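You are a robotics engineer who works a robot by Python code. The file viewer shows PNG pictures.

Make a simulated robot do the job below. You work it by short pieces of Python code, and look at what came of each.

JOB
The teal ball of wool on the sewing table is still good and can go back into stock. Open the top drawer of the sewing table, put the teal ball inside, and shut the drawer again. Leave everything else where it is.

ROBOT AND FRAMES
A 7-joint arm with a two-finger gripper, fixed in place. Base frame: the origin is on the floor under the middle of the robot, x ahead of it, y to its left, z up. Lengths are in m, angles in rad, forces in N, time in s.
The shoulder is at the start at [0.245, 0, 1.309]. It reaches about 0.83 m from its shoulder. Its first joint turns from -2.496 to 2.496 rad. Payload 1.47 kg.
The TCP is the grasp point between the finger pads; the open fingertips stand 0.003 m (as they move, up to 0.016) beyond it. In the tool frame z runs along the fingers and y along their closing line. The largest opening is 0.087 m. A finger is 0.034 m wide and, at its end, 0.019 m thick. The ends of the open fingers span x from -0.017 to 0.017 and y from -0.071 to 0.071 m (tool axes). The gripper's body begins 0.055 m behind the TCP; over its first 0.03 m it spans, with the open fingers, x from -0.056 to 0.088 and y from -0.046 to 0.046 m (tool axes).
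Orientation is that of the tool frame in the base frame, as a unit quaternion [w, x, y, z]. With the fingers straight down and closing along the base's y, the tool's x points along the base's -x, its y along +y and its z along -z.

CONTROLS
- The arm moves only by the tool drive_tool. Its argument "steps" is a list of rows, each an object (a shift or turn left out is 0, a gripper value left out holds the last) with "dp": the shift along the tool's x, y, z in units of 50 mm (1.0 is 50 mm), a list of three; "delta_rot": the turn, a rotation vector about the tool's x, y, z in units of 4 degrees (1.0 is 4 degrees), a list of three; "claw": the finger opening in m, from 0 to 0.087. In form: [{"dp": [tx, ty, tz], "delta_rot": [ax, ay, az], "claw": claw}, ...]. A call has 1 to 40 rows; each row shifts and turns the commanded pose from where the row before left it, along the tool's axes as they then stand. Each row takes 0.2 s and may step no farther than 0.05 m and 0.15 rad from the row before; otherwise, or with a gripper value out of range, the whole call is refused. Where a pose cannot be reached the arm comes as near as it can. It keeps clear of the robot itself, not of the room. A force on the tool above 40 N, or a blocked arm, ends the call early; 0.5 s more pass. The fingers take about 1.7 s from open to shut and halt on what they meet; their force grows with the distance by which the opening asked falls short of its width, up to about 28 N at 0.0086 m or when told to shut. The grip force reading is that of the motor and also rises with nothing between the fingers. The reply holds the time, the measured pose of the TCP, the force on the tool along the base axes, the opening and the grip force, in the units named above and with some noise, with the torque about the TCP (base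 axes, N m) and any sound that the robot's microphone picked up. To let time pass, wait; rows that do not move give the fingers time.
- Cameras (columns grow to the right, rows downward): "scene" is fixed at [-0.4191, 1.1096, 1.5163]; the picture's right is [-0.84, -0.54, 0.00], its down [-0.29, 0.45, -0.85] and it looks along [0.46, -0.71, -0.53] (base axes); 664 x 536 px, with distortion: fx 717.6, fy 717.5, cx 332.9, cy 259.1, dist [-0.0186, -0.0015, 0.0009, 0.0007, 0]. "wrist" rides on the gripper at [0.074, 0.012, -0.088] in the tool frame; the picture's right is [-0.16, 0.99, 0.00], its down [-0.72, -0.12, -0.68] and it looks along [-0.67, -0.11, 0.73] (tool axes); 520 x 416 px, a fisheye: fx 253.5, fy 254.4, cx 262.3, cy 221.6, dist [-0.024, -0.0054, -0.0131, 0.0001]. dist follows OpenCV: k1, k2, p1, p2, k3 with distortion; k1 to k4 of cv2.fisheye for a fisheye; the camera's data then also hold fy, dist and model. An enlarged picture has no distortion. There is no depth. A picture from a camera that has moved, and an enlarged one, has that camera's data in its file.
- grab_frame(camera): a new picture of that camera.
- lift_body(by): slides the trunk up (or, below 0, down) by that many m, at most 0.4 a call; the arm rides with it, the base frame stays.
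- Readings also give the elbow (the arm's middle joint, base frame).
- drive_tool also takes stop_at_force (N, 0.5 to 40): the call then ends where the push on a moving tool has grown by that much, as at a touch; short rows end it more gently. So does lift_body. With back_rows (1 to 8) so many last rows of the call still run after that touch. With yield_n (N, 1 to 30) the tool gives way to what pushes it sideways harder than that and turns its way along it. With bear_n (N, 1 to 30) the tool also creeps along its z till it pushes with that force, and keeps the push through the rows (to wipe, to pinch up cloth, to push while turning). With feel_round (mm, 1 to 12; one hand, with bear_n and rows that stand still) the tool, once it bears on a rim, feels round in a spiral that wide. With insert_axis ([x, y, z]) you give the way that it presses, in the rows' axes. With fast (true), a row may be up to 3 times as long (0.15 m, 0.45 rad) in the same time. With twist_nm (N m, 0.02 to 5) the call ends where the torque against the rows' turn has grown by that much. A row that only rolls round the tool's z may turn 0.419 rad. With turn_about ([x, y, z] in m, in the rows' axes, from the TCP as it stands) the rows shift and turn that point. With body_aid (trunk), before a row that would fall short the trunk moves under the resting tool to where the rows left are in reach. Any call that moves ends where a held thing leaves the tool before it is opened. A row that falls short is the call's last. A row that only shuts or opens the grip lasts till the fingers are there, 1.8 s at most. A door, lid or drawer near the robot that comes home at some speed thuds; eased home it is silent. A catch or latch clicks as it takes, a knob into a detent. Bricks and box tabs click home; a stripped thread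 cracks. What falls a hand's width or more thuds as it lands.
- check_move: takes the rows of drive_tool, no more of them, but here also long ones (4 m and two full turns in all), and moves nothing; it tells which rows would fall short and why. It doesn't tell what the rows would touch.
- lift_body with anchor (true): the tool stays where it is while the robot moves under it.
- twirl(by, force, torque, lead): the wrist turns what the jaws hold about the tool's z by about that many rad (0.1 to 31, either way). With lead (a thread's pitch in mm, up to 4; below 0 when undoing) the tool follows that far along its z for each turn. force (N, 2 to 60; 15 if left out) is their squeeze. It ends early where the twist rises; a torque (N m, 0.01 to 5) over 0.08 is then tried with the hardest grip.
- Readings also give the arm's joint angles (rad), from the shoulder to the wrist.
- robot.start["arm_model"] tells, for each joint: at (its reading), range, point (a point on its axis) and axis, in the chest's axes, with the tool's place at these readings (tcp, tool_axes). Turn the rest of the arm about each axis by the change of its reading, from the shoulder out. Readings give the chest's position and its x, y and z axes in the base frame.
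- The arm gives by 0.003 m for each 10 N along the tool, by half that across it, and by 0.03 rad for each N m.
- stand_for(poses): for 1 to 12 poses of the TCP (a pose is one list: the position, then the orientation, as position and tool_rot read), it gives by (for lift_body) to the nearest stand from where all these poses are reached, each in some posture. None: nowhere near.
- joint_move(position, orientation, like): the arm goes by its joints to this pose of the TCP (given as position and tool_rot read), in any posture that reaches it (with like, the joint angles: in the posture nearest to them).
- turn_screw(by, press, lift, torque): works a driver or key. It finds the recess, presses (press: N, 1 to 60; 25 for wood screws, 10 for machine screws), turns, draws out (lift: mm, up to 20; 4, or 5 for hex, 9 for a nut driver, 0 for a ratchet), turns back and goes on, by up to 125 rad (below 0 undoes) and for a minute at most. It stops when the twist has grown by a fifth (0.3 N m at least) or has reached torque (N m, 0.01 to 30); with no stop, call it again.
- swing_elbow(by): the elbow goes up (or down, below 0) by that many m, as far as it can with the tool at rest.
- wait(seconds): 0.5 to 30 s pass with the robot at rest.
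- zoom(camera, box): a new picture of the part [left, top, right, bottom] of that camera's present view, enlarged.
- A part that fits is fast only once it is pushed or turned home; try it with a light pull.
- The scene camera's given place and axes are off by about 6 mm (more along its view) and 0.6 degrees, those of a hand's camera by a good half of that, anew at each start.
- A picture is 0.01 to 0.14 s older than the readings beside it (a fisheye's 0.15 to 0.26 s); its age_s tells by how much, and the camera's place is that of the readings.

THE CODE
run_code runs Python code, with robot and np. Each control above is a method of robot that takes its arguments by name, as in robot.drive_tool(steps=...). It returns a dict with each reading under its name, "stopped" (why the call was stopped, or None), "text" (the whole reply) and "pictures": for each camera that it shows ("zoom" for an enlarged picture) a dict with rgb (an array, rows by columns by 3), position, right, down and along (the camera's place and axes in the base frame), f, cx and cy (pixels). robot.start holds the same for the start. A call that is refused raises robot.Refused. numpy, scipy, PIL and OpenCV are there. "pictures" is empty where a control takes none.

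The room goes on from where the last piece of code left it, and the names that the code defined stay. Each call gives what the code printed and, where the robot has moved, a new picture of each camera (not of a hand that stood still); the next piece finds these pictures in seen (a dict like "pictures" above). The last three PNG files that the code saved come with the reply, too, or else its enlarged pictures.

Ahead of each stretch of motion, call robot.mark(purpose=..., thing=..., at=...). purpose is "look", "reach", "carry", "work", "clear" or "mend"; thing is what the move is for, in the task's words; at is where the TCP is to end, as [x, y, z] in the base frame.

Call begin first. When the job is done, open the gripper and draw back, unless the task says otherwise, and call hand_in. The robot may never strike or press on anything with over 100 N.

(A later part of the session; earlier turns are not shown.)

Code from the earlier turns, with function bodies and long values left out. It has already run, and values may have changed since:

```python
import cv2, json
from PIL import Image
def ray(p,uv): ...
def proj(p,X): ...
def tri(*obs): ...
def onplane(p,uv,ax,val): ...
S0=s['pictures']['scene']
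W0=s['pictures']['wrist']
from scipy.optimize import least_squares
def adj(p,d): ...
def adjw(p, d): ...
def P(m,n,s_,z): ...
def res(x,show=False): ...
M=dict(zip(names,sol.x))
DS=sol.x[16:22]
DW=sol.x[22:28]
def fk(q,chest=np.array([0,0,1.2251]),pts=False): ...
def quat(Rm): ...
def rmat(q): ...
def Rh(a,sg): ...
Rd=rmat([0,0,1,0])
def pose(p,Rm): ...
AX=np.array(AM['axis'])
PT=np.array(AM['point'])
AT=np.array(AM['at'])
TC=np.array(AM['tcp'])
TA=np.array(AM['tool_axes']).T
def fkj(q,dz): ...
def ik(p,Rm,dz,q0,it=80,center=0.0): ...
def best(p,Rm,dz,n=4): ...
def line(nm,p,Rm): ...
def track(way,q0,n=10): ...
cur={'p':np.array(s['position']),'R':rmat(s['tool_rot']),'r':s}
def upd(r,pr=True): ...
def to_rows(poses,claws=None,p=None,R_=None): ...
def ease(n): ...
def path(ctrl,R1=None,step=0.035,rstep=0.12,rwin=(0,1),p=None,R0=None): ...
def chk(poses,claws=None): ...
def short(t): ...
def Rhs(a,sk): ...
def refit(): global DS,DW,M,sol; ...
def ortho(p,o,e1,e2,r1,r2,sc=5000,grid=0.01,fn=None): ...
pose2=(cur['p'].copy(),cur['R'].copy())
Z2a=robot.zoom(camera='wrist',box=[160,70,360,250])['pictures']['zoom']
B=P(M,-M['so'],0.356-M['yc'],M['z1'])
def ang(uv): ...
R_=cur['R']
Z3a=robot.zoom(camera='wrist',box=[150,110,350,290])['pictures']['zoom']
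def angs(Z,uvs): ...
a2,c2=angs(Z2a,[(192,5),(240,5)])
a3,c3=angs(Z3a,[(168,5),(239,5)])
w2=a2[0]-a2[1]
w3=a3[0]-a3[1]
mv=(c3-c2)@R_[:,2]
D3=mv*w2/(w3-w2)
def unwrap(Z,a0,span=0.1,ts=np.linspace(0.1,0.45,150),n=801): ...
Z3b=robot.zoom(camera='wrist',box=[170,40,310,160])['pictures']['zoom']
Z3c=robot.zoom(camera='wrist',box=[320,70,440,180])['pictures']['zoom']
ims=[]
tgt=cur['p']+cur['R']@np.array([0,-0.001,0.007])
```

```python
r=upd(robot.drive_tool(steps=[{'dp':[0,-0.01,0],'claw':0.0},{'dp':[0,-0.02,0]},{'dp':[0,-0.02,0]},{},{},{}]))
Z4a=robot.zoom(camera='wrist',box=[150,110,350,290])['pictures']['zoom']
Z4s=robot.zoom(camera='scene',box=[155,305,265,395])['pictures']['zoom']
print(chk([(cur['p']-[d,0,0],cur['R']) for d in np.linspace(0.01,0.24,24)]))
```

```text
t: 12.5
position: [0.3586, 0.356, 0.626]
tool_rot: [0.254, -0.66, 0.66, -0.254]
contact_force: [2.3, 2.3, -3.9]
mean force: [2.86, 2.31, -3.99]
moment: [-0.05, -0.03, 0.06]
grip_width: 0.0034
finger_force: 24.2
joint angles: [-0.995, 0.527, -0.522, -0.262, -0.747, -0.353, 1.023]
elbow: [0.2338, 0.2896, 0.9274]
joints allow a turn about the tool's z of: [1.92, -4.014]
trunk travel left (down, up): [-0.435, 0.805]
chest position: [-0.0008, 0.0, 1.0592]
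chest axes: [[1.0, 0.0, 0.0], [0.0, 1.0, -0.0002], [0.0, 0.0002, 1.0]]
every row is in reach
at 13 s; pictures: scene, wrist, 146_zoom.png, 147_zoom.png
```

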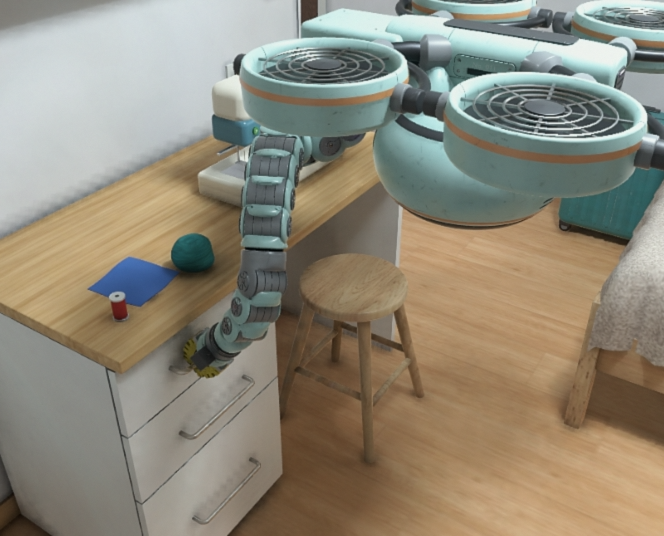

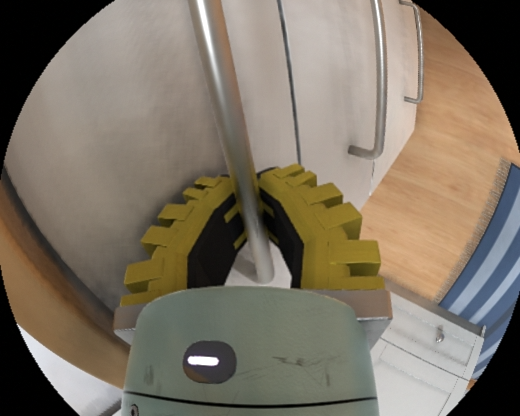

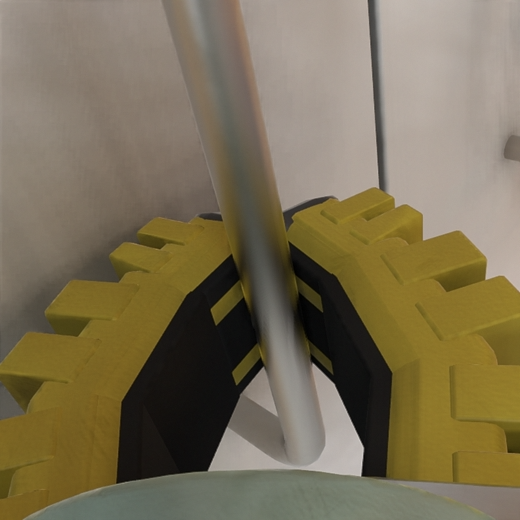

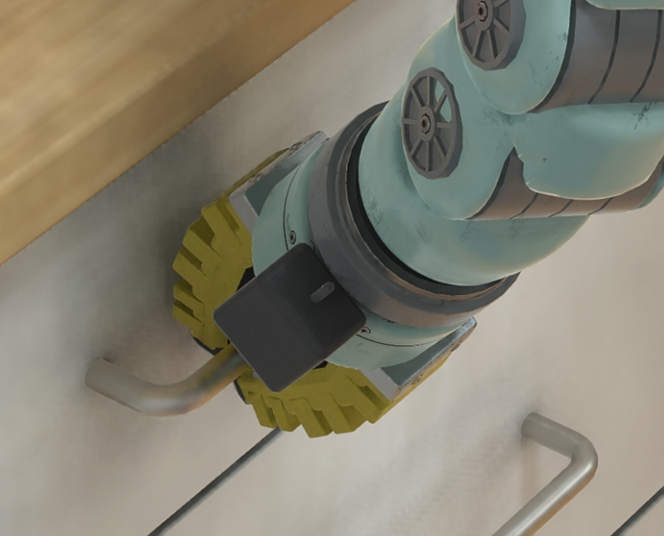

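```python
Hc=cur['p'].copy();Rc=cur['R'].copy();W4=robot.grab_frame(camera='wrist')['pictures']['wrist']
tgt=Hc+np.array([-0.23,0.0003,0])
robot.mark(purpose='work',thing='top drawer',at=[float(v) for v in tgt])
ps=path([tgt],step=0.014)
r=upd(robot.drive_tool(steps=to_rows(ps),yield_n=8))
```

```text
t: 17.0
position: [0.1316, 0.356, 0.6242]
tool_rot: [0.254, -0.659, 0.66, -0.256]
contact_force: [3.2, 4.0, -6.7]
moment: [-0.1, -0.06, -0.04]
grip_width: 0.0018
finger_force: 23.9
joint angles: [-1.925, 0.37, -0.195, 0.021, -0.693, -0.59, 0.808]
elbow: [0.0688, 0.2451, 0.8668]
joints allow a turn about the tool's z of: [0.698, -3.84]
trunk travel left (down, up): [-0.435, 0.805]
chest position: [0.0005, 0.0, 1.059]
chest axes: [[1.0, 0.0, 0.0007], [0.0, 1.0, -0.0001], [-0.0007, 0.0001, 1.0]]
at 17 s; pictures: scene, wrist
```

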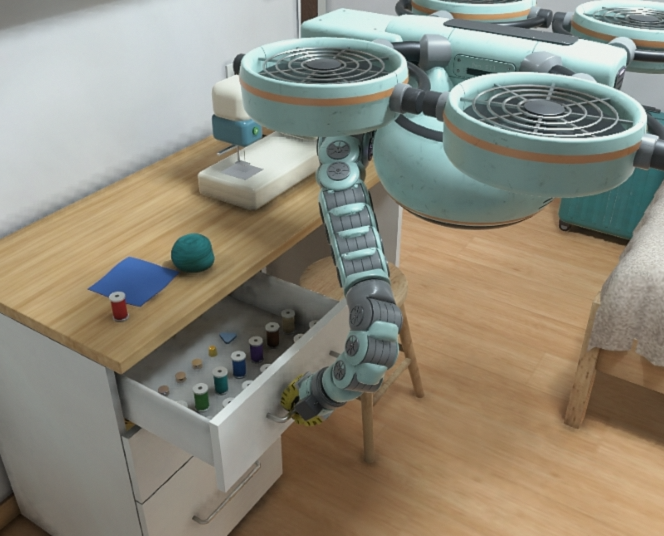

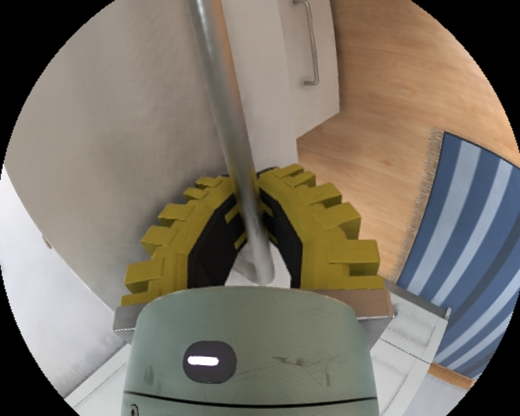

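```python
S5=seen['scene']
Z5=robot.zoom(camera='scene',box=[110,260,350,450])['pictures']['zoom']
Z5a=robot.zoom(camera='scene',box=[200,265,340,378])['pictures']['zoom']
Z5b=robot.zoom(camera='scene',box=[120,320,260,433])['pictures']['zoom']
```

```text
at 17 s; pictures: 153_zoom.png, 154_zoom.png, 155_zoom.png
```

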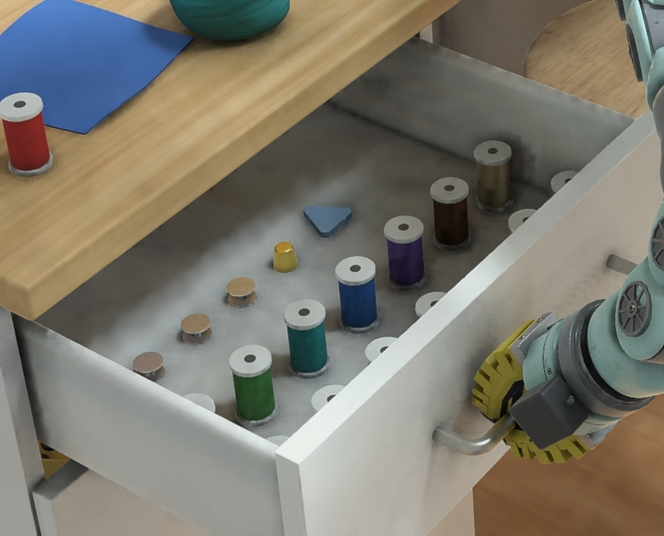

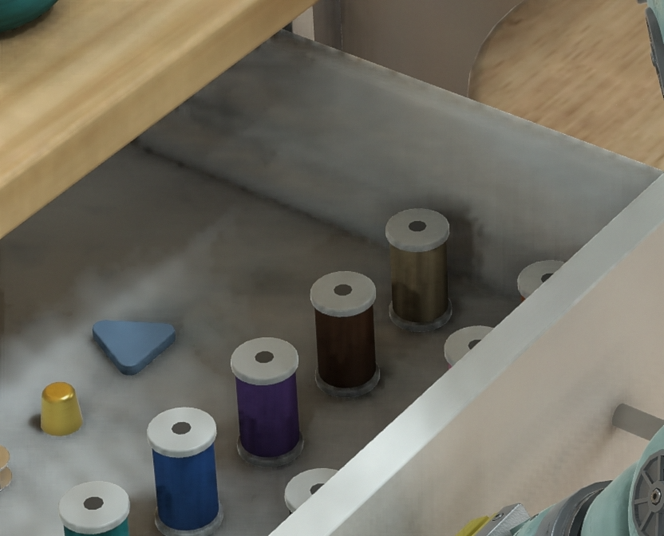

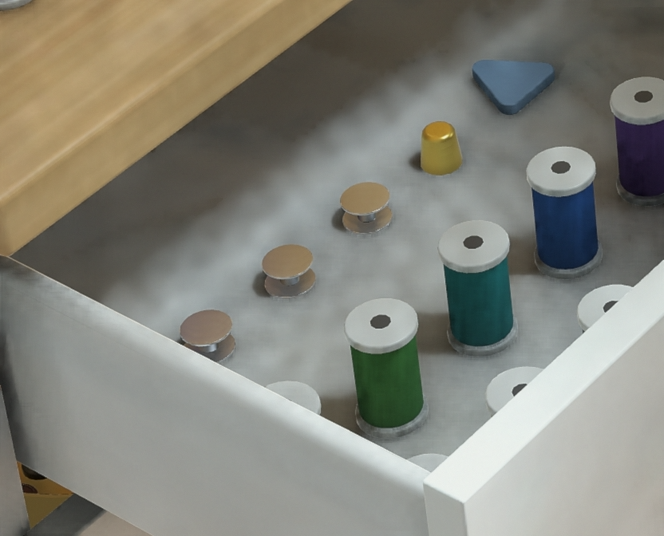

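```python
A=adj(Z5a,DS);Bb=adj(Z5b,DS);C=adj(Z5,DS)
print('front top corner',onplane(Bb,(463,502),1,M['yc']+M['hw']),onplane(Bb,(423,482),1,M['yc']+M['hw']))
print('handle foot',onplane(C,(438,434),2,M['z1']))
for zt in (0.66,0.67,0.68,0.69,0.70):
    print(zt,'near wall top',onplane(Bb,(200,353),2,zt),'far wall top',onplane(A,(470,99),2,zt))
for yw in (0.10,0.11,0.12): print(yw,'floor edge',onplane(A,(140,146),1,yw),onplane(A,(330,226),1,yw))
for zf in (0.57,0.585):
    print('floor',zf)
    for nm,Z,uv in (('olive',A,(420,312)),('brown',A,(348,377)),('purple',A,(270,446)),('blue',Bb,(568,257)),('green',Bb,(391,415)),('chalk a',A,(174,337)),('chalk b',A,(95,332)),('chalk c',A,(130,374)),('thimble',A,(62,423)),('bob1',Bb,(367,218)),('bob3',Bb,(210,346)),('seen to',A,(135,143)),('seen to',A,(2,238))):
        print(' ',nm,onplane(Z,uv,2,zf))
X=onplane(A,(420,312),2,0.58);print('spool top',onplane(A,(417,226),0,X[0]))
for d in (0.02,0.04,0.06,0.08,0.1):
  for da in (0,8,15):
    ps=path([cur['p']-[d,0,0]],Rh(48+da,-1),step=0.012);print(d,da,len(ps),short(chk(ps)))
```

```text
front top corner [0.161 0.529 0.704] [0.178 0.529 0.703]
handle foot [0.159 0.407 0.626]
0.66 near wall top [0.322 0.493 0.66 ] far wall top [0.313 0.091 0.66 ]
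0.67 near wall top [0.313 0.5   0.67 ] far wall top [0.304 0.103 0.67 ]
0.68 near wall top [0.305 0.507 0.68 ] far wall top [0.296 0.115 0.68 ]
0.69 near wall top [0.296 0.515 0.69 ] far wall top [0.287 0.127 0.69 ]
0.7 near wall top [0.287 0.522 0.7  ] far wall top [0.279 0.139 0.7  ]
0.1 floor edge [0.505 0.1   0.566] [0.39  0.1   0.564]
0.11 floor edge [0.496 0.11  0.575] [0.382 0.11  0.573]
0.12 floor edge [0.487 0.12  0.585] [0.374 0.12  0.583]
floor 0.57
  olive [0.311 0.137 0.57 ]
  brown [0.311 0.192 0.57 ]
  purple [0.311 0.247 0.57 ]
  blue [0.311 0.302 0.57 ]
  green [0.311 0.413 0.57 ]
  chalk a [0.393 0.211 0.57 ]
  chalk b [0.425 0.228 0.57 ]
  chalk c [0.393 0.242 0.57 ]
  thimble [0.396 0.284 0.57 ]
  bob1 [0.399 0.329 0.57 ]
  bob3 [0.399 0.423 0.57 ]
  seen to [0.505 0.104 0.57 ]
  seen to [0.508 0.197 0.57 ]
floor 0.585
  olive [0.3   0.152 0.585]
  brown [0.299 0.206 0.585]
  purple [0.3   0.261 0.585]
  blue [0.3   0.315 0.585]
  green [0.3   0.424 0.585]
  chalk a [0.381 0.225 0.585]
  chalk b [0.412 0.241 0.585]
  chalk c [0.38  0.256 0.585]
  thimble [0.383 0.297 0.585]
  bob1 [0.386 0.342 0.585]
  bob3 [0.386 0.434 0.585]
  seen to [0.49  0.12  0.585]
  seen to [0.493 0.211 0.585]
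spool top [0.304 0.147 0.628]
0.02 0 2 row 2 (row 2: the arm can't take that pose from this posture; short by 0.008 m and 0.0 rad; the last pose is in reach with the trunk moved by -0.05 m
0.02 8 2 every row is in reach
0.02 15 4 every row is in reach
0.04 0 5 row 2, 3, 4, 5 (row 2: the arm can't take that pose from this posture; short by 0.008 m and 0.0 rad; the last pose is in reach with the trunk moved by -0.05 m
0.04 8 5 every row is in reach
0.04 15 5 every row is in reach
0.06 0 8 row 3, 4, 5, 6, 7 (row 3: the arm can't take that pose from this posture; short by 0.011 m and 0.0 rad; the last pose is in reach with the trunk moved by -0.1 m
0.06 8 8 row 4, 5, 6, 7 (row 4: the arm would meet the robot's body; short by 0.007 m and 0.017 rad; the last pose is in reach with the trunk moved by -0.05 m
0.06 15 8 every row is in reach
0.08 0 10 row 3, 4, 5, 6, 7, 8, 9 (row 3: the arm can't take that pose from this posture; short by 0.01 m and 0.0 rad; no clear posture reaches the last pose from here; it does wit
0.08 8 10 row 3, 4, 5, 6, 7, 8, 9 (row 3: the arm would meet the robot's body; short by 0.004 m and 0.0 rad; the last pose is in reach with the trunk moved by -0.1 m
0.08 15 10 every row is in reach
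0.1 0 12 row 3, 4, 5, 6, 7, 8, 9, 10, 11 (row 3: the arm can't take that pose from this posture; short by 0.01 m and 0.0 rad; no clear posture reaches the last pose from here; it 
0.1 8 12 row 3, 4, 5, 6, 7, 8, 9, 10, 11 (row 3: the arm would meet the robot's body; short by 0.006 m and 0.0 rad; the last pose is in reach with the trunk moved by -0.15 m
0.1 15 12 row 5, 6, 7, 8, 9, 10, 11 (row 5: the arm would meet the robot's body; short by 0.009 m and 0.017 rad; the last pose is in reach with the trunk moved by -0.05 m
at 17 s; pictures: scene, wrist
```

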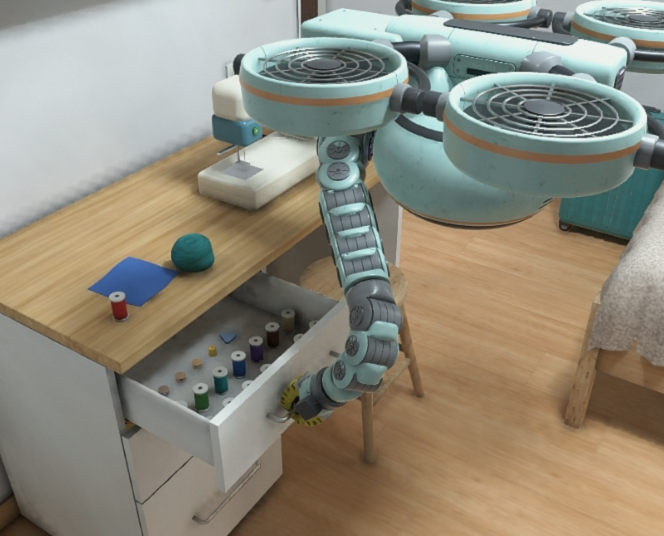

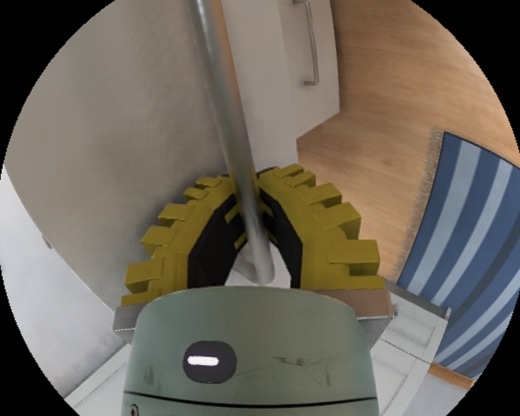

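```python
pc=cur['p'].copy();Rc=cur['R'].copy()
for dz in (0,0.05,0.1):
  for da in (8,12,16,20):
    U_=np.array([0,0,dz]);pre_=[(pc+U_*t,Rc) for t in np.linspace(0.2,1,5)]
    ds=np.arange(1,14)*0.01
    ps=[(pc+U_-[d,0,0],Rh(48+da*min(1,d/0.08),-1)) for d in ds]
    print(dz,da,short(chk(pre_+ps)))
for a in (90,75):
  for sg in (-1,1):
    print(a,sg,robot.stand_for(poses=[pose([0.32,0.175,0.61],Rh(a,sg)),pose([0.28,0.175,0.70],Rh(a,sg)),pose([0.28,0.2,0.80],Rh(a,sg)),pose([0.467,0.235,0.82],Rh(a,sg)),pose([0.467,0.235,0.765],Rh(a,sg))])['text'])
```

```text
0 8 row 8, 9, 10, 11, 12, 13, 14, 15, 16, 17, 18 (row 8: the arm would meet the robot's body; short by 0.01 m and 0.017 rad; no clear posture reaches the last pose from here;
0 12 row 9, 10, 11, 12, 13, 14, 15, 16, 17, 18 (row 9: the arm would meet the robot's body; short by 0.005 m and 0.017 rad; no clear posture reaches the last pose from here; i
0 16 row 14, 15, 16, 17, 18 (row 14: the arm would meet the robot's body; short by 0.006 m and 0.0 rad; the last pose is in reach with the trunk moved by -0.15 m
0 20 row 16, 17, 18 (row 16: the arm would meet the robot's body; short by 0.009 m and 0.0 rad; the last pose is in reach with the trunk moved by -0.1 m
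0.05 8 row 13, 14, 15, 16, 17, 18 (row 13: the arm would meet the robot's body; short by 0.008 m and 0.017 rad; no clear posture reaches the last pose from here; it does with th
0.05 12 row 15, 16, 17, 18 (row 15: the arm would meet the robot's body; short by 0.008 m and 0.0 rad; no clear posture reaches the last pose from here; it does with the tool tur
0.05 16 row 17, 18 (row 17: the arm would meet the robot's body; short by 0.01 m and 0.0 rad; the last pose is in reach with the trunk moved by -0.1 m
0.05 20 row 18 (row 18: the arm would meet the robot's body; short by 0.005 m and 0.0 rad; the last pose is in reach with the trunk moved by -0.05 m
0.1 8 row 15, 16, 17, 18 (row 15: the arm would meet the robot's body; short by 0.009 m and 0.0 rad; no clear posture reaches the last pose from here; it does with the tool tur
0.1 12 row 16, 17, 18 (row 16: the arm would meet the robot's body; short by 0.004 m and 0.0 rad; no clear posture reaches the last pose from here; it does with the tool turned 
0.1 16 row 18 (row 18: the arm would meet the robot's body; short by 0.009 m and 0.0 rad; the last pose is in reach with the trunk moved by -0.05 m
0.1 20 every row is in reach
90 -1 by: 0.2
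90 1 by: 0.2
75 -1 by: 0.2
75 1 by: 0.2
at 17 s; pictures: scene, wrist
```

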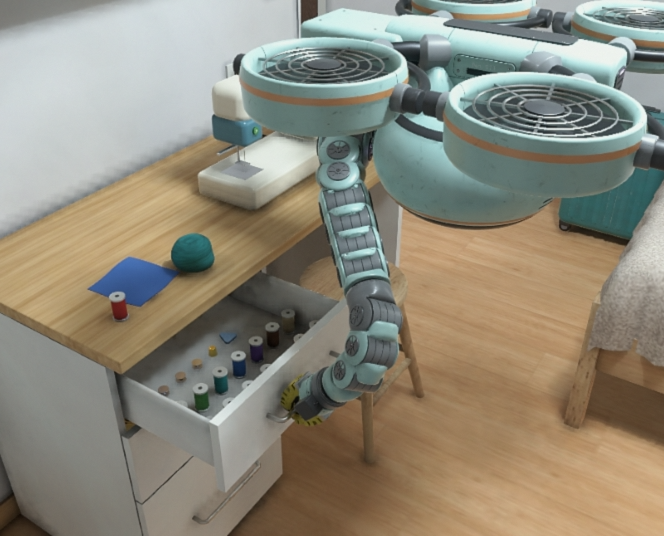

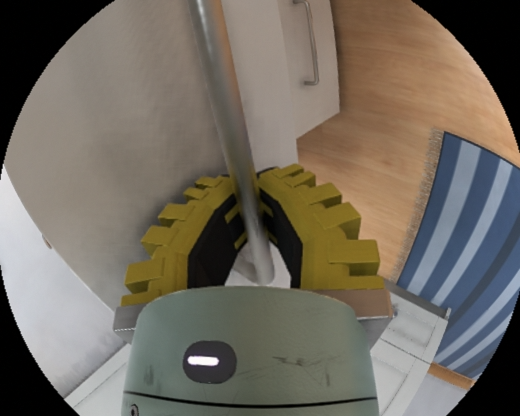

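```python
W5=robot.grab_frame(camera='wrist')['pictures']['wrist']
def tool_from_cam(W):
    C=np.array([W['right'],W['down'],W['along']]).T
    Ct=Rd.T@np.array([W0['right'],W0['down'],W0['along']]).T
    R_=C@Ct.T;return np.array(W['position'])-R_@np.array([0.074,0.012,-0.088]),R_
p_,R_=tool_from_cam(W5);print(p_,cur['p'])
ortho(adjw(W5,DW),p_+0.017*R_[:,0],R_[:,1],R_[:,2],(-0.06,0.06),(-0.07,0.03),sc=6000,fn='fing.png')
q=np.array(cur['r']['joint angles'])
for dz,da,d in ((0,20,0.10),(0.05,16,0.11),(0.07,15,0.11),(0.1,13,0.11)):
    o=track([(pc,Rc,-0.166),(pc,Rc,-0.166-dz),(pc-[d,0,0],Rh(48+da,-1),-0.166-dz)],q)
    for x in o: print(dz,da,x[0],round(x[1],4));print(x[3].T)
```

```text
[0.132 0.355 0.627] [0.132 0.356 0.624]
0 20 [-2.027  0.266 -0.128  0.171 -0.755 -0.648  0.591] 0.0154
[[0.245 0.223 0.176 0.066 0.037 0.016 0.055]
 [0.    0.046 0.094 0.216 0.253 0.349 0.348]
 [1.144 0.982 0.92  0.839 0.835 0.765 0.72 ]]
0 20 [-2.109  0.306 -0.099  0.175 -0.402 -0.618  0.66 ] 0.0165
[[ 0.245  0.219  0.165  0.049  0.019 -0.027 -0.006]
 [ 0.     0.044  0.094  0.221  0.257  0.346  0.346]
 [ 1.144  0.982  0.928  0.865  0.867  0.8    0.744]]
0.05 16 [-1.876  0.368 -0.229  0.023 -0.716 -0.596  0.82 ] 0.0119
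[[0.245 0.23  0.186 0.062 0.031 0.009 0.049]
 [0.    0.049 0.118 0.252 0.283 0.357 0.356]
 [1.094 0.932 0.892 0.867 0.852 0.759 0.715]]
0.05 16 [-2.16   0.369 -0.09   0.118 -0.401 -0.627  0.713] 0.012
[[ 0.245  0.217  0.155  0.03  -0.002 -0.049 -0.024]
 [ 0.     0.042  0.097  0.228  0.262  0.348  0.348]
 [ 1.094  0.932  0.893  0.862  0.863  0.792  0.738]]
0.07 15 [-1.852  0.4   -0.247 -0.01  -0.673 -0.588  0.858] 0.0096
[[0.245 0.231 0.188 0.062 0.031 0.009 0.049]
 [0.    0.049 0.123 0.257 0.287 0.357 0.356]
 [1.074 0.912 0.88  0.872 0.855 0.759 0.715]]
0.07 15 [-2.164  0.382 -0.095  0.119 -0.426 -0.647  0.696] 0.0156
[[ 0.245  0.216  0.154  0.026 -0.006 -0.055 -0.028]
 [ 0.     0.042  0.098  0.228  0.262  0.351  0.35 ]
 [ 1.074  0.912  0.876  0.852  0.855  0.789  0.736]]
0.1 13 [-1.832  0.442 -0.264 -0.043 -0.612 -0.585  0.877] 0.0062
[[0.245 0.232 0.189 0.062 0.031 0.009 0.049]
 [0.    0.049 0.127 0.259 0.289 0.357 0.356]
 [1.044 0.882 0.861 0.874 0.857 0.759 0.715]]
0.1 13 [-2.169  0.398 -0.106  0.128 -0.475 -0.681  0.66 ] 0.004
[[ 0.245  0.216  0.152  0.021 -0.012 -0.064 -0.035]
 [ 0.     0.042  0.099  0.226  0.259  0.352  0.353]
 [ 1.044  0.882  0.849  0.834  0.841  0.785  0.732]]
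at 17 s; pictures: fing.png
```

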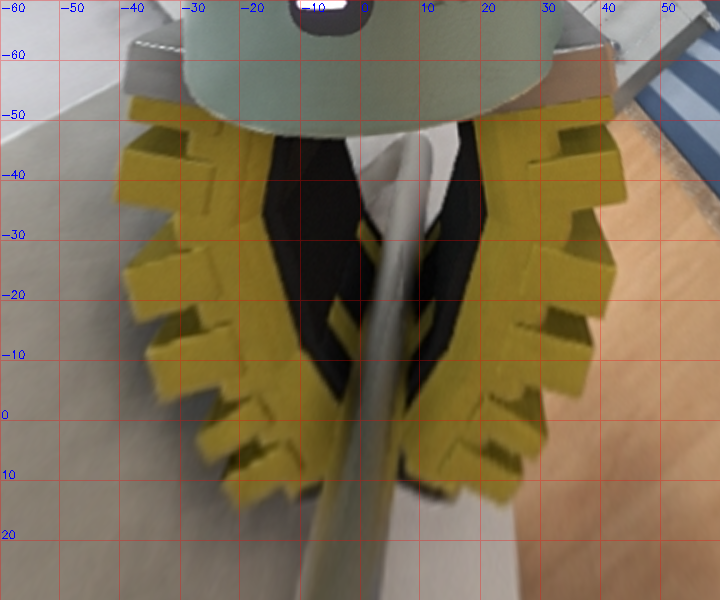

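```python
for dz in (0,0.04,0.06):
 for d in (0.09,0.10,0.11):
  for a in (64,67):
    U_=np.array([0,0,dz]);pre_=[(pc+U_*t,Rc) for t in np.linspace(0.25,1,4)] if dz else []
    e=pc+U_+[-d,0.0005,-0.001];ps=path([e],Rh(a,-1),step=0.008,rwin=(0,0.85),p=pc+U_)
    ret=path([e-0.03*Rh(a,-1)[:,2]],Rh(a+4,-1),step=0.012,p=e,R0=Rh(a,-1))
    print(dz,d,a,len(pre_+ps),len(pre_+ps+ret),short(chk(pre_+ps+ret))[:100])
```

```text
0 0.09 64 15 19 row 14 (row 14: the arm would meet the robot's body; short by 0.004 m and 0.0 rad; another posture o
0 0.09 67 15 19 every row is in reach
0 0.1 64 16 20 row 13, 14, 15 (row 13: the arm would meet the robot's body; short by 0.008 m and 0.017 rad; another
0 0.1 67 16 20 every row is in reach
0 0.11 64 17 21 row 8, 9, 10, 11, 12, 13, 14, 15, 16 (row 8: the arm would meet the robot's body; short by 0.007 m a
0 0.11 67 17 21 row 15, 16 (row 15: the arm would meet the robot's body; short by 0.007 m and 0.0 rad; another postu
0.04 0.09 64 19 23 every row is in reach
0.04 0.09 67 19 23 every row is in reach
0.04 0.1 64 20 24 every row is in reach
0.04 0.1 67 20 24 every row is in reach
0.04 0.11 64 21 25 row 20 (row 20: the arm would meet the robot's body; short by 0.004 m and 0.0 rad; another posture o
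0.04 0.11 67 21 25 every row is in reach
0.06 0.09 64 19 23 every row is in reach
0.06 0.09 67 19 23 every row is in reach
0.06 0.1 64 20 24 every row is in reach
0.06 0.1 67 20 24 every row is in reach
0.06 0.11 64 21 25 every row is in reach
0.06 0.11 67 21 25 every row is in reach
at 17 s; pictures: scene, wrist
```

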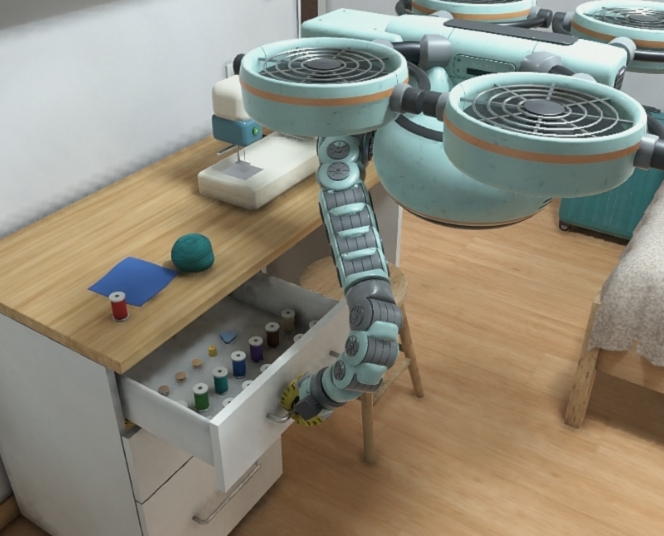

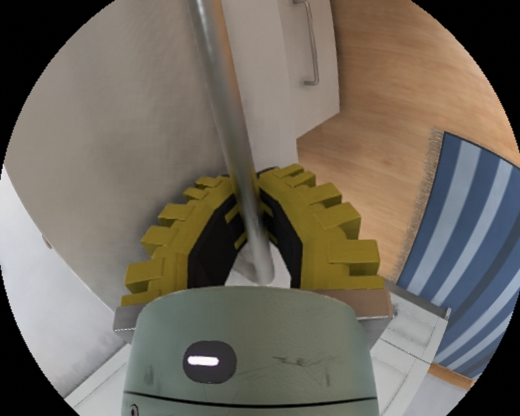

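```python
e=pc+[-0.10,0.0005,-0.001];ps=path([e],Rh(67,-1),step=0.008,rwin=(0,0.85))
robot.mark(purpose='work',thing='top drawer',at=[float(v) for v in e])
r=upd(robot.drive_tool(steps=to_rows(ps),stop_at_force=18))
Z6=robot.zoom(camera='scene',box=[120,260,400,480])['pictures']['zoom']
Z6w=robot.zoom(camera='wrist',box=[110,110,400,330])['pictures']['zoom']
```

```text
t: 21.5
position: [0.0349, 0.3556, 0.6232]
tool_rot: [0.141, -0.692, 0.693, -0.145]
contact_force: [2.5, 4.0, -9.0]
moment: [-0.06, -0.04, -0.02]
grip_width: 0.0002
finger_force: 23.1
joint angles: [-2.103, 0.41, -0.113, 0.012, -0.363, -0.527, 0.812]
elbow: [0.0461, 0.2456, 0.8937]
joints allow a turn about the tool's z of: [0.175, 0.0]
trunk travel left (down, up): [-0.435, 0.805]
chest position: [0.0004, 0.0002, 1.0588]
chest axes: [[1.0, 0.0, 0.0006], [0.0, 1.0, 0.0001], [-0.0006, -0.0001, 1.0]]
at 21 s; pictures: scene, wrist, 210_zoom.png, 211_zoom.png
```

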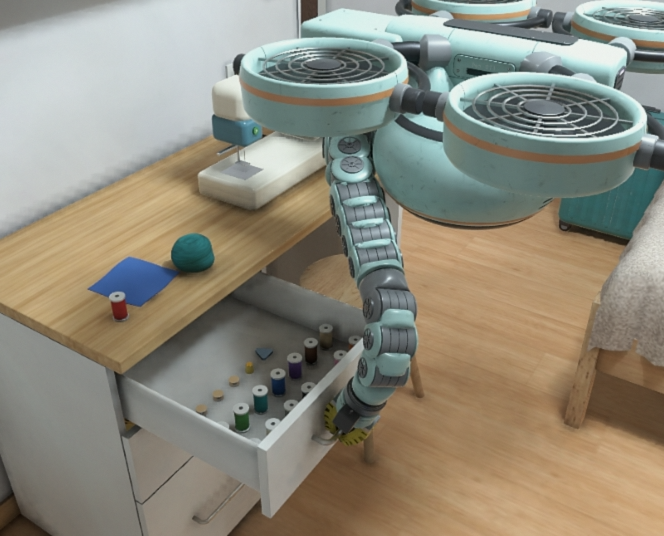

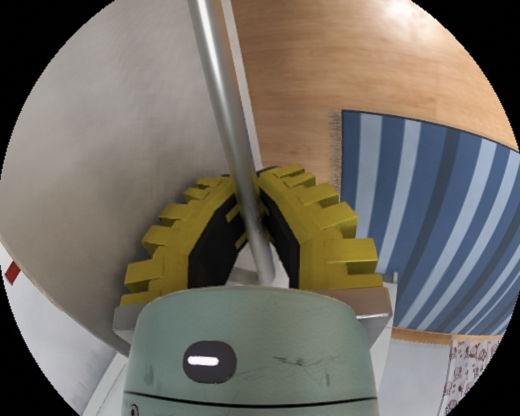

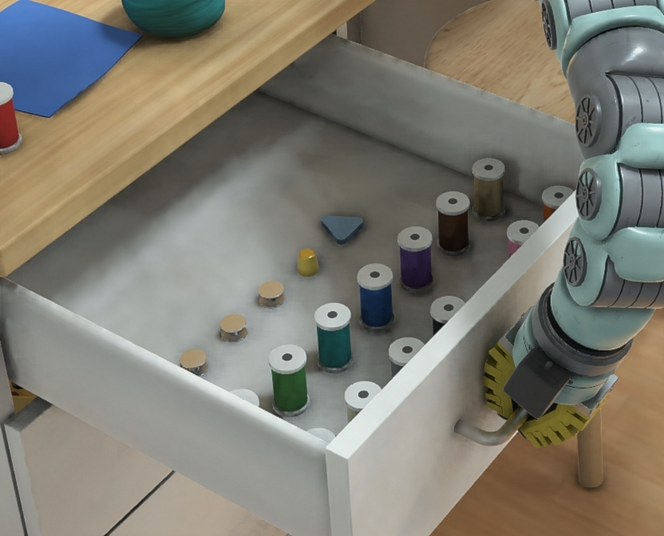

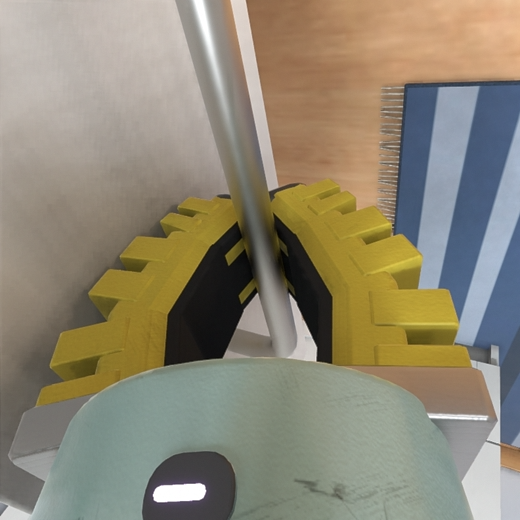

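```python
He=cur['p'].copy();Re=cur['R'].copy();qe=cur['r']['joint angles']
e=He+Re@np.array([0,0.002,-0.03])
ps=path([He+Re@np.array([0,0.002,-0.008]),e],Rh(71,-1),step=0.01,rwin=(0.3,1))
t=chk(ps);print(t)
if t.startswith('every'):
    robot.mark(purpose='clear',thing='top drawer handle',at=[float(v) for v in e])
    r=upd(robot.drive_tool(steps=[{'claw':0.014}]+to_rows(ps)))
```

```text
every row is in reach
t: 22.7
position: [0.0331, 0.3549, 0.6229]
tool_rot: [-0.14, 0.693, -0.692, 0.144]
contact_force: [-4.2, 0.0, -2.3]
moment: [-0.03, 0.03, 0.03]
grip_width: 0.0151
finger_force: 3.4
joint angles: [-2.1, 0.408, -0.117, 0.012, -0.363, -0.525, 0.812]
elbow: [0.0424, 0.2479, 0.8951]
joints allow a turn about the tool's z of: [0.175, 0.0]
the upper arm leant on something, up to 39 N
trunk travel left (down, up): [-0.435, 0.805]
chest position: [-0.0005, -0.0009, 1.058]
chest axes: [[1.0, 0.0, -0.0007], [0.0, 1.0, -0.0001], [0.0007, 0.0001, 1.0]]
hardest press of base, trunk or arm so far: 38 N
stops so far: 1
stopped in row 1: the arm was blocked (upper arm on the robot's body); the commanded pose is now the measured one
at 23 s; hardest press of base, trunk or arm so far: 38 N; pictures: scene, wrist
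```

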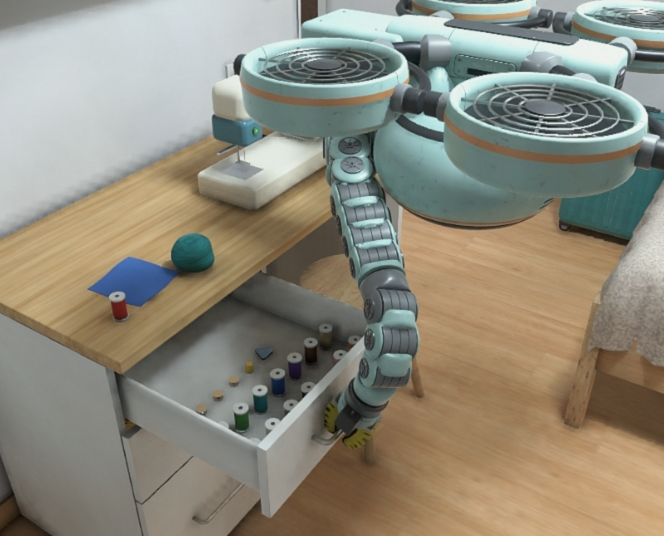

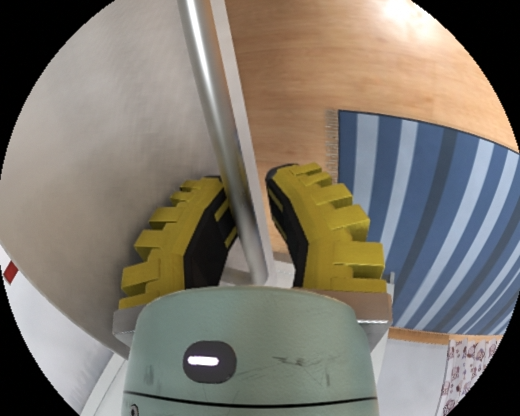

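```python
Z7=robot.zoom(camera='scene',box=[300,90,520,270])['pictures']['zoom']
Sa=adj(S0,DS)
# body outline at the start as a surface of revolution about z
sil=[(393,15),(380,40),(377,60),(382,82),(395,103),(415,121),(445,134),(480,138),(520,134),(550,122),(572,104),(586,82),(590,62)]
for uv in sil:
    o,d=ray(Sa,uv);ts=np.linspace(0.9,1.6,141);X=o+ts[:,None]*d
def bres(x):
    out=[]
    for uv in sil:
        o,d=ray(Sa,uv);X=o+np.linspace(0.9,1.6,281)[:,None]*d-[x[0],0,x[1]]
        out.append((np.sqrt((X[:,0]/x[2])**2+(X[:,1]/x[4])**2+(X[:,2]/x[3])**2).min()-1)*0.15)
    return out+[0.02*(x[2]-x[4])]
bs=least_squares(bres,[0,1.2,0.17,0.1,0.17]);print(bs.x,np.round(bs.fun,4))
u_,v_=np.meshgrid(np.linspace(-0.5,2.2,120),np.linspace(-1.5,0.6,100))
BP=np.stack([bs.x[0]+bs.x[2]*np.cos(u_)*np.cos(v_),bs.x[4]*np.sin(u_)*np.cos(v_),bs.x[1]+bs.x[3]*np.sin(v_)],-1).reshape(-1,3)
from scipy.spatial import cKDTree
BT=cKDTree(BP)
def clear(q):
    ps=fkj(np.array(q),0)[3];return np.array([BT.query(np.linspace(ps[i],ps[i+1],12))[0].min() for i in (0,1,2)])
q=np.array(cur['r']['joint angles']);print('now',clear(q),'at 0.227',clear([-1.925,0.37,-0.195,0.021,-0.693,-0.59,0.808]),'start',clear(AT))
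pp,RR,J,pts=fkj(q,-0.166);print(pp,pts.T)
nv=np.linalg.svd(J)[2][-1];nv*=np.sign(nv[0]);print('null',nv)
for k in (-0.1,0.1,0.2,0.4):
    q2,_=ik(pp,RR,-0.166,q+k*nv);print(k,q2,clear(q2),'elbow',fkj(q2,-0.166)[3][3])
for dp,a in (([-0.004,0,0.03],76),([-0.004,0,0.015],76),([-0.012,0,0.028],71),([0,0,0],75),([0,0,0.03],67)):
    q2,_=ik(pp+dp,Rh(a,-1),-0.166,q);print(dp,a,q2,clear(q2))
```

```text
[-0.     1.175  0.17   0.122  0.171] [ 0.001 -0.    -0.    -0.001 -0.     0.001  0.001 -0.002 -0.     0.001  0.     0.    -0.001 -0.   ]
now [0.056 0.035 0.033] at 0.227 [0.064 0.057 0.059] start [0.091 0.098 0.138]
[0.041 0.335 0.665] [[ 0.245  0.219  0.159  0.034  0.002 -0.031 -0.008]
 [ 0.     0.044  0.106  0.24   0.272  0.336  0.336]
 [ 1.144  0.982  0.952  0.943  0.929  0.833  0.778]]
null [ 0.735 -0.019 -0.526 -0.002 -0.272 -0.04   0.328]
-0.1 [-2.173  0.409 -0.065  0.014 -0.337 -0.523  0.778] [0.053 0.026 0.025] elbow [0.03  0.236 0.942]
0.1 [-2.028  0.405 -0.169  0.014 -0.391 -0.531  0.842] [0.059 0.044 0.041] elbow [0.038 0.242 0.942]
0.2 [-1.961  0.399 -0.217  0.019 -0.421 -0.539  0.865] [0.062 0.052 0.049] elbow [0.043 0.243 0.94 ]
0.4 [-1.856  0.384 -0.291  0.035 -0.482 -0.56   0.888] [0.067 0.063 0.061] elbow [0.051 0.243 0.934]
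[-0.004, 0, 0.03] 76 [-2.028  0.478 -0.13  -0.074 -0.226 -0.437  0.795] [0.059 0.037 0.035]
[-0.004, 0, 0.015] 76 [-2.03   0.459 -0.129 -0.062 -0.241 -0.436  0.798] [0.059 0.039 0.037]
[-0.012, 0, 0.028] 71 [-2.083  0.454 -0.126 -0.029 -0.29  -0.497  0.823] [0.057 0.032 0.029]
[0, 0, 0] 75 [-2.034  0.44  -0.125 -0.048 -0.268 -0.439  0.802] [0.059 0.04  0.039]
[0, 0, 0.03] 67 [-2.097  0.451 -0.121 -0.028 -0.336 -0.513  0.831] [0.056 0.031 0.028]
at 23 s; hardest press of base, trunk or arm so far: 38 N; pictures: 216_zoom.png
```

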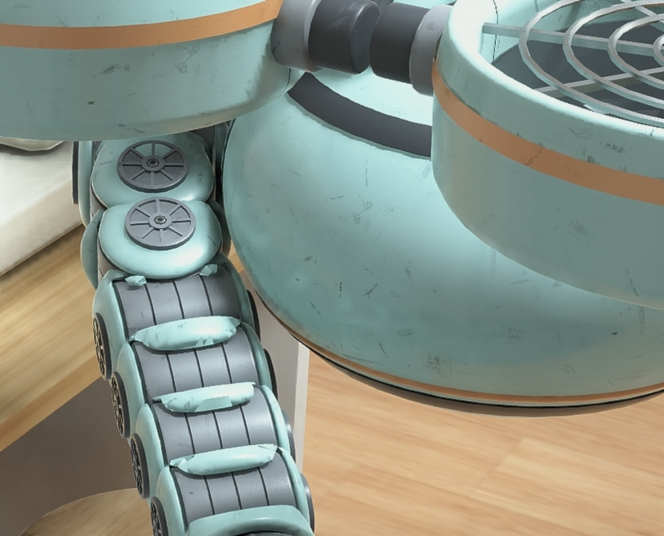

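```python
NS=[1,3,2,4,1,3,1]
def chain(q,Lp,dz=0):
    # Lp: d12,s2,d23,s3,d34,s4,d45,d56,s6,d67,dtcp
    gaps=[0,Lp[0],Lp[2],Lp[4],Lp[6],Lp[7],Lp[9]];sp=[0,Lp[1],Lp[3],Lp[5],0,Lp[8],0]
    R_=np.eye(3);p=np.array([0.245,0,0.085+1.2251+dz]);pts=[];axs=[]
    for i in range(7):
        pl=[]
        for k in range(NS[i]):
            p=p-R_[:,2]*(gaps[i] if k==0 else sp[i]);pl.append(p)
            R_=R_@cv2.Rodrigues(LAX[i]*q[i])[0]
        pts.append(np.array(pl));axs.append(R_@LAX[i]*NS[i])
    return p-R_[:,2]*Lp[10],R_,pts,np.array(axs)
LAX=[];R_=np.eye(3)
for i in range(7):
    a=np.round(R_.T@AX[i]/NS[i]);LAX.append(a);R_=R_@cv2.Rodrigues(a*AT[i]*NS[i])[0]
RT=np.round(R_.T@TA,2);print(LAX,RT);RT=R_.T@TA
data=[([-1.066,0.613,-0.635,-0.283,-0.333,-0.349,0.937],0,[0.3212,0.3545,0.8371]),([-1.091,0.618,-0.625,-0.29,-0.328,-0.342,0.935],-0.165,[0.321,0.3564,0.6709]),
([-1.011,0.532,-0.527,-0.264,-0.721,-0.353,1.025],-0.165,[0.352,0.3564,0.6286]),([-1.925,0.37,-0.195,0.021,-0.693,-0.59,0.808],-0.166,[0.1316,0.356,0.6242]),([-2.1,0.408,-0.117,0.012,-0.363,-0.525,0.812],-0.167,[0.0331,0.3549,0.6229])]
L0=np.array([0.12,0.05,0.05,0.05,0.08,0.04,0.02,0.08,0.04,0.03,0.122])
def cres(Lp):
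    p,_,pts,_=chain(AT,Lp);r_=list(p-TC-[0,0,1.2251])
    for i in range(7): r_+=list(pts[i].mean(0)-PT[i]-[0,0,1.2251])
    for q_,dz,X in data: r_+=list(0.2*(chain(q_,Lp,dz)[0]-X))
    return np.r_[r_,0.001*(Lp-L0)]
cs=least_squares(cres,L0);LP=cs.x;print(LP,np.abs(cs.fun[:24]).max(),cs.fun[24:39]*5)
def fkj(q,dz):
    p,R_,pts,ws=chain(q,LP,dz);ps=np.array([x.mean(0) for x in pts])
    return p,R_@RT,np.vstack([np.cross(ws,p-ps).T,ws.T]),ps
def clear(q):
    pts=np.vstack(chain(q,LP)[2][1:4]);return BT.query(pts)[0][:7]
print('now',clear(q),'at 0.227',clear(data[3][0]))
pp,RR,J,pts=fkj(q,-0.167);print(pp,np.vstack(chain(q,LP,-0.167)[2]).T)
nv=np.linalg.svd(J)[2][-1];nv*=np.sign(nv[0]);print('null',nv)
for k in (-0.2,-0.1,0,0.1,0.2,0.4,0.6):
    q2,_=ik(pp,RR,-0.167,q+k*nv);print(k,q2,clear(q2),'elbow',chain(q2,LP,-0.167)[2][3][:,2])
for dp,a in (([-0.004,0,0.03],76),([-0.004,0,0.015],76),([-0.012,0,0.028],71),([0,0,0],75),([0,0,0.03],67),([0,0.02,0.0],67)):
    q2,_=ik(pp+dp,Rh(a,-1),-0.167,q);print(dp,a,q2,clear(q2))
```

```text
[array([ 0.,  0., -1.]), array([-0., -1.,  0.]), array([-1.,  0., -0.]), array([ 0., -1.,  0.]), array([-0.,  0., -1.]), array([ 0., -1., -0.]), array([-0., -0., -1.])] [[-1.  0.  0.]
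 [ 0.  1.  0.]
 [-0.  0. -1.]]
[ 0.078  0.059  0.033  0.065 -0.01   0.099 -0.064  0.07   0.028  0.056  0.128] 0.03363008665118805 [-0.032  0.037  0.027 -0.033  0.037  0.03  -0.019  0.038  0.026 -0.016  0.     0.01  -0.008  0.003  0.009]
now [0.085 0.064 0.054 0.052 0.055 0.054 0.079] at 0.227 [0.085 0.069 0.067 0.07  0.079 0.078 0.1  ]
[0.025 0.357 0.632] [[ 0.245  0.245  0.233  0.211  0.195  0.158  0.165  0.099  0.033 -0.033  0.01  -0.037 -0.048 -0.048 -0.026]
 [ 0.     0.     0.02   0.058  0.085  0.133  0.127  0.194  0.261  0.328  0.285  0.333  0.349  0.358  0.358]
 [ 1.143  1.065  1.011  0.971  0.959  0.937  0.94   0.909  0.878  0.849  0.867  0.847  0.828  0.801  0.75 ]]
null [ 0.323  0.273 -0.205 -0.536  0.08   0.399  0.571]
-0.2 [-2.223  0.38  -0.038  0.07  -0.329 -0.565  0.728] [0.085 0.063 0.049 0.044 0.048 0.047 0.077] elbow [0.93  0.895 0.867 0.846]
-0.1 [-2.161  0.386 -0.078  0.056 -0.354 -0.556  0.756] [0.085 0.064 0.052 0.049 0.053 0.052 0.079] elbow [0.933 0.899 0.87  0.846]
0 [-2.1    0.408 -0.117  0.012 -0.363 -0.525  0.812] [0.085 0.064 0.054 0.052 0.055 0.054 0.079] elbow [0.94  0.909 0.878 0.849]
0.1 [-2.103  0.434 -0.115 -0.038 -0.347 -0.486  0.854] [0.085 0.064 0.053 0.049 0.051 0.051 0.075] elbow [0.95  0.921 0.888 0.852]
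0.2 [-2.147  0.451 -0.087 -0.07  -0.331 -0.458  0.864] [0.085 0.062 0.049 0.044 0.044 0.043 0.07 ] elbow [0.956 0.928 0.894 0.853]
0.4 [-2.22   0.461 -0.038 -0.09  -0.319 -0.439  0.851] [0.085 0.06  0.043 0.035 0.034 0.033 0.063] elbow [0.96  0.933 0.898 0.854]
0.6 [-2.242  0.462 -0.024 -0.091 -0.316 -0.437  0.843] [0.085 0.06  0.042 0.033 0.031 0.031 0.062] elbow [0.96  0.933 0.898 0.854]
[-0.004, 0, 0.03] 76 [-1.547  0.39  -0.448  0.039 -0.471 -0.552  0.865] [0.085 0.077 0.089 0.102 0.111 0.113 0.107]
[-0.004, 0, 0.015] 76 [-1.602  0.382 -0.409  0.039 -0.47  -0.539  0.854] [0.085 0.076 0.086 0.098 0.106 0.108 0.107]
[-0.012, 0, 0.028] 71 [-1.801  0.41  -0.314  0.03  -0.414 -0.557  0.868] [0.085 0.071 0.073 0.08  0.085 0.086 0.091]
[0, 0, 0] 75 [-1.668  0.376 -0.362  0.037 -0.468 -0.527  0.843] [0.085 0.074 0.082 0.092 0.101 0.102 0.107]
[0, 0, 0.03] 67 [-1.829  0.413 -0.299  0.024 -0.446 -0.568  0.869] [0.085 0.07  0.072 0.077 0.082 0.083 0.089]
[0, 0.02, 0.0] 67 [-2.122  0.427 -0.086 -0.011 -0.35  -0.497  0.795] [0.085 0.064 0.052 0.048 0.051 0.05  0.077]
at 23 s; hardest press of base, trunk or arm so far: 38 N; pictures: none, as the robot has not moved
```

```python
def cres(Lp):
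    p,_,pts,_=chain(AT,Lp);r_=list(p-TC-[0,0,1.2251])
    for i in range(7): r_+=list(pts[i][-1]-PT[i]-[0,0,1.2251])
    for q_,dz,X in data: r_+=list(0.2*(chain(q_,Lp,dz)[0]-X))
    return np.r_[r_,0.001*(Lp-L0)]
cs=least_squares(cres,L0);LP=cs.x;print(LP,np.abs(cs.fun[:24]).max(),cs.fun[24:39]*5)
print('now',clear(q),'at 0.227',clear(data[3][0]))
pp,RR,J,pts=fkj(q,-0.167);print(pp,np.vstack(chain(q,LP,-0.167)[2]).T)
nv=np.linalg.svd(J)[2][-1];nv*=np.sign(nv[0]);print('null',nv)
for k in (-0.3,-0.2,-0.1,0,0.1,0.2,0.4,0.6):
    q2,_=ik(pp,RR,-0.167,q+k*nv);print(k,q2,clear(q2),'elbow',chain(q2,LP,-0.167)[2][3][-1])
for dp,a in (([-0.004,0,0.03],76),([-0.004,0,0.015],76),([-0.012,0,0.028],71),([0,0,0],75),([0,0,0.03],67),([0,0,0.005],67),([0,0,0],69),([0,-0.01,0.0],67)):
    q2,_=ik(pp+dp,Rh(a,-1),-0.167,q);print(dp,a,q2,clear(q2))
```

```text
[0.085 0.047 0.047 0.047 0.047 0.047 0.047 0.048 0.047 0.06  0.122] 0.0001607508594323459 [ 0.001  0.001 -0.001  0.001  0.001  0.002  0.002 -0.     0.    -0.001 -0.001  0.     0.001 -0.001 -0.003]
now [0.083 0.067 0.056 0.05  0.049 0.053 0.067] at 0.227 [0.083 0.07  0.066 0.068 0.071 0.076 0.088]
[0.034 0.354 0.62 ] [[ 0.245  0.245  0.236  0.218  0.196  0.169  0.138  0.107  0.076  0.044  0.013 -0.019 -0.037 -0.037 -0.014]
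 [ 0.     0.     0.016  0.046  0.084  0.119  0.15   0.182  0.214  0.246  0.278  0.311  0.339  0.355  0.355]
 [ 1.143  1.058  1.015  0.983  0.967  0.951  0.935  0.92   0.906  0.892  0.879  0.865  0.832  0.787  0.732]]
null [ 0.067 -0.378 -0.056  0.615 -0.289 -0.429 -0.451]
-0.3 [-2.219  0.44  -0.041 -0.039 -0.316 -0.484  0.811] [0.083 0.064 0.048 0.036 0.032 0.038 0.054] elbow [0.035 0.249 0.905]
-0.2 [-2.2    0.439 -0.052 -0.037 -0.32  -0.486  0.816] [0.083 0.064 0.049 0.038 0.034 0.04  0.055] elbow [0.036 0.249 0.905]
-0.1 [-2.157  0.433 -0.08  -0.028 -0.332 -0.494  0.824] [0.083 0.065 0.051 0.042 0.04  0.044 0.059] elbow [0.039 0.25  0.903]
0 [-2.1    0.408 -0.117  0.012 -0.363 -0.525  0.812] [0.083 0.067 0.056 0.05  0.049 0.053 0.067] elbow [0.044 0.246 0.892]
0.1 [-2.146  0.384 -0.089  0.053 -0.361 -0.551  0.768] [0.083 0.066 0.055 0.048 0.048 0.054 0.069] elbow [0.045 0.24  0.881]
0.2 [-2.179  0.379 -0.068  0.061 -0.349 -0.556  0.754] [0.083 0.066 0.053 0.045 0.046 0.053 0.069] elbow [0.044 0.238 0.879]
0.4 [-2.198  0.377 -0.056  0.065 -0.341 -0.558  0.747] [0.083 0.066 0.053 0.044 0.044 0.052 0.068] elbow [0.044 0.237 0.878]
0.6 [-2.201  0.377 -0.055  0.065 -0.34  -0.558  0.746] [0.083 0.066 0.053 0.044 0.044 0.052 0.068] elbow [0.044 0.237 0.878]
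[-0.004, 0, 0.03] 76 [-1.49   0.413 -0.471  0.001 -0.424 -0.524  0.901] [0.083 0.078 0.087 0.105 0.11  0.101 0.099]
[-0.004, 0, 0.015] 76 [-1.547  0.403 -0.431  0.003 -0.437 -0.512  0.888] [0.083 0.077 0.084 0.1   0.105 0.098 0.099]
[-0.012, 0, 0.028] 71 [-1.761  0.424 -0.334  0.007 -0.398 -0.54   0.891] [0.083 0.073 0.073 0.081 0.082 0.077 0.081]
[0, 0, 0] 75 [-1.617  0.394 -0.383  0.004 -0.449 -0.503  0.875] [0.083 0.075 0.08  0.094 0.099 0.094 0.097]
[0, 0, 0.03] 67 [-1.802  0.427 -0.312  0.002 -0.426 -0.552  0.892] [0.083 0.072 0.071 0.077 0.078 0.073 0.078]
[0, 0, 0.005] 67 [-1.996  0.411 -0.184  0.009 -0.398 -0.53   0.845] [0.083 0.068 0.061 0.059 0.059 0.061 0.072]
[0, 0, 0] 69 [-1.906  0.405 -0.232  0.009 -0.41  -0.521  0.855] [0.083 0.07  0.066 0.068 0.069 0.069 0.079]
[0, -0.01, 0.0] 67 [-1.893  0.404 -0.256  0.005 -0.439 -0.529  0.896] [0.083 0.07  0.066 0.069 0.07  0.068 0.076]
at 23 s; hardest press of base, trunk or arm so far: 38 N; pictures: none, as the robot has not moved
```

```python
pc=cur['p'].copy()
ps=[(pc+[dx,0,dz],Rh(a,-1)) for dx,dz,a in ((0,0.002,67.2),(0,0.006,68),(-0.0005,0.012,69),(-0.002,0.02,70.5),(-0.005,0.028,72),(-0.008,0.034,73),(-0.009,0.036,73.5))]
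qq=q.copy()
for p_,R_ in ps:
    qq,e_=ik(p_+(pp-pc),R_,-0.167,qq);print(qq,clear(qq).min().round(3))
t=chk(ps);print(t)
if t.startswith('every'):
    robot.mark(purpose='clear',thing='top drawer handle',at=[float(v) for v in ps[-1][0]])
    r=upd(robot.drive_tool(steps=to_rows(ps)))
    print(clear(cur['r']['joint angles']))
```

```text
[-2.016  0.408 -0.17   0.01  -0.391 -0.526  0.839] 0.057
[-1.915  0.41  -0.232  0.007 -0.412 -0.528  0.86 ] 0.065
[-1.82   0.413 -0.289  0.004 -0.424 -0.531  0.878] 0.07
[-1.719  0.417 -0.349  0.002 -0.426 -0.533  0.893] 0.073
[-1.65   0.421 -0.391  0.001 -0.417 -0.535  0.902] 0.075
[-1.615  0.425 -0.413  0.002 -0.405 -0.537  0.906] 0.075
[-1.599  0.426 -0.423  0.002 -0.401 -0.537  0.907] 0.076
every row is in reach
t: 24.6
position: [0.0278, 0.3562, 0.6588]
tool_rot: [-0.1, 0.7, -0.7, 0.104]
contact_force: [-0.6, -0.1, 0.2]
moment: [-0.01, 0.0, 0.0]
grip_width: 0.0159
finger_force: 4.7
joint angles: [-1.606, 0.438, -0.417, -0.01, -0.37, -0.529, 0.911]
elbow: [0.0774, 0.259, 0.9324]
joints allow a turn about the tool's z of: [2.269, -3.84]
trunk travel left (down, up): [-0.435, 0.805]
chest position: [-0.0, 0.0006, 1.0608]
chest axes: [[1.0, 0.0, 0.0001], [0.0, 1.0, 0.0], [-0.0001, 0.0, 1.0]]
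hardest press of base, trunk or arm so far: 38 N
stops so far: 1
[0.083 0.076 0.081 0.095 0.098 0.09  0.09 ]
at 25 s; hardest press of base, trunk or arm so far: 38 N; pictures: scene, wrist
```

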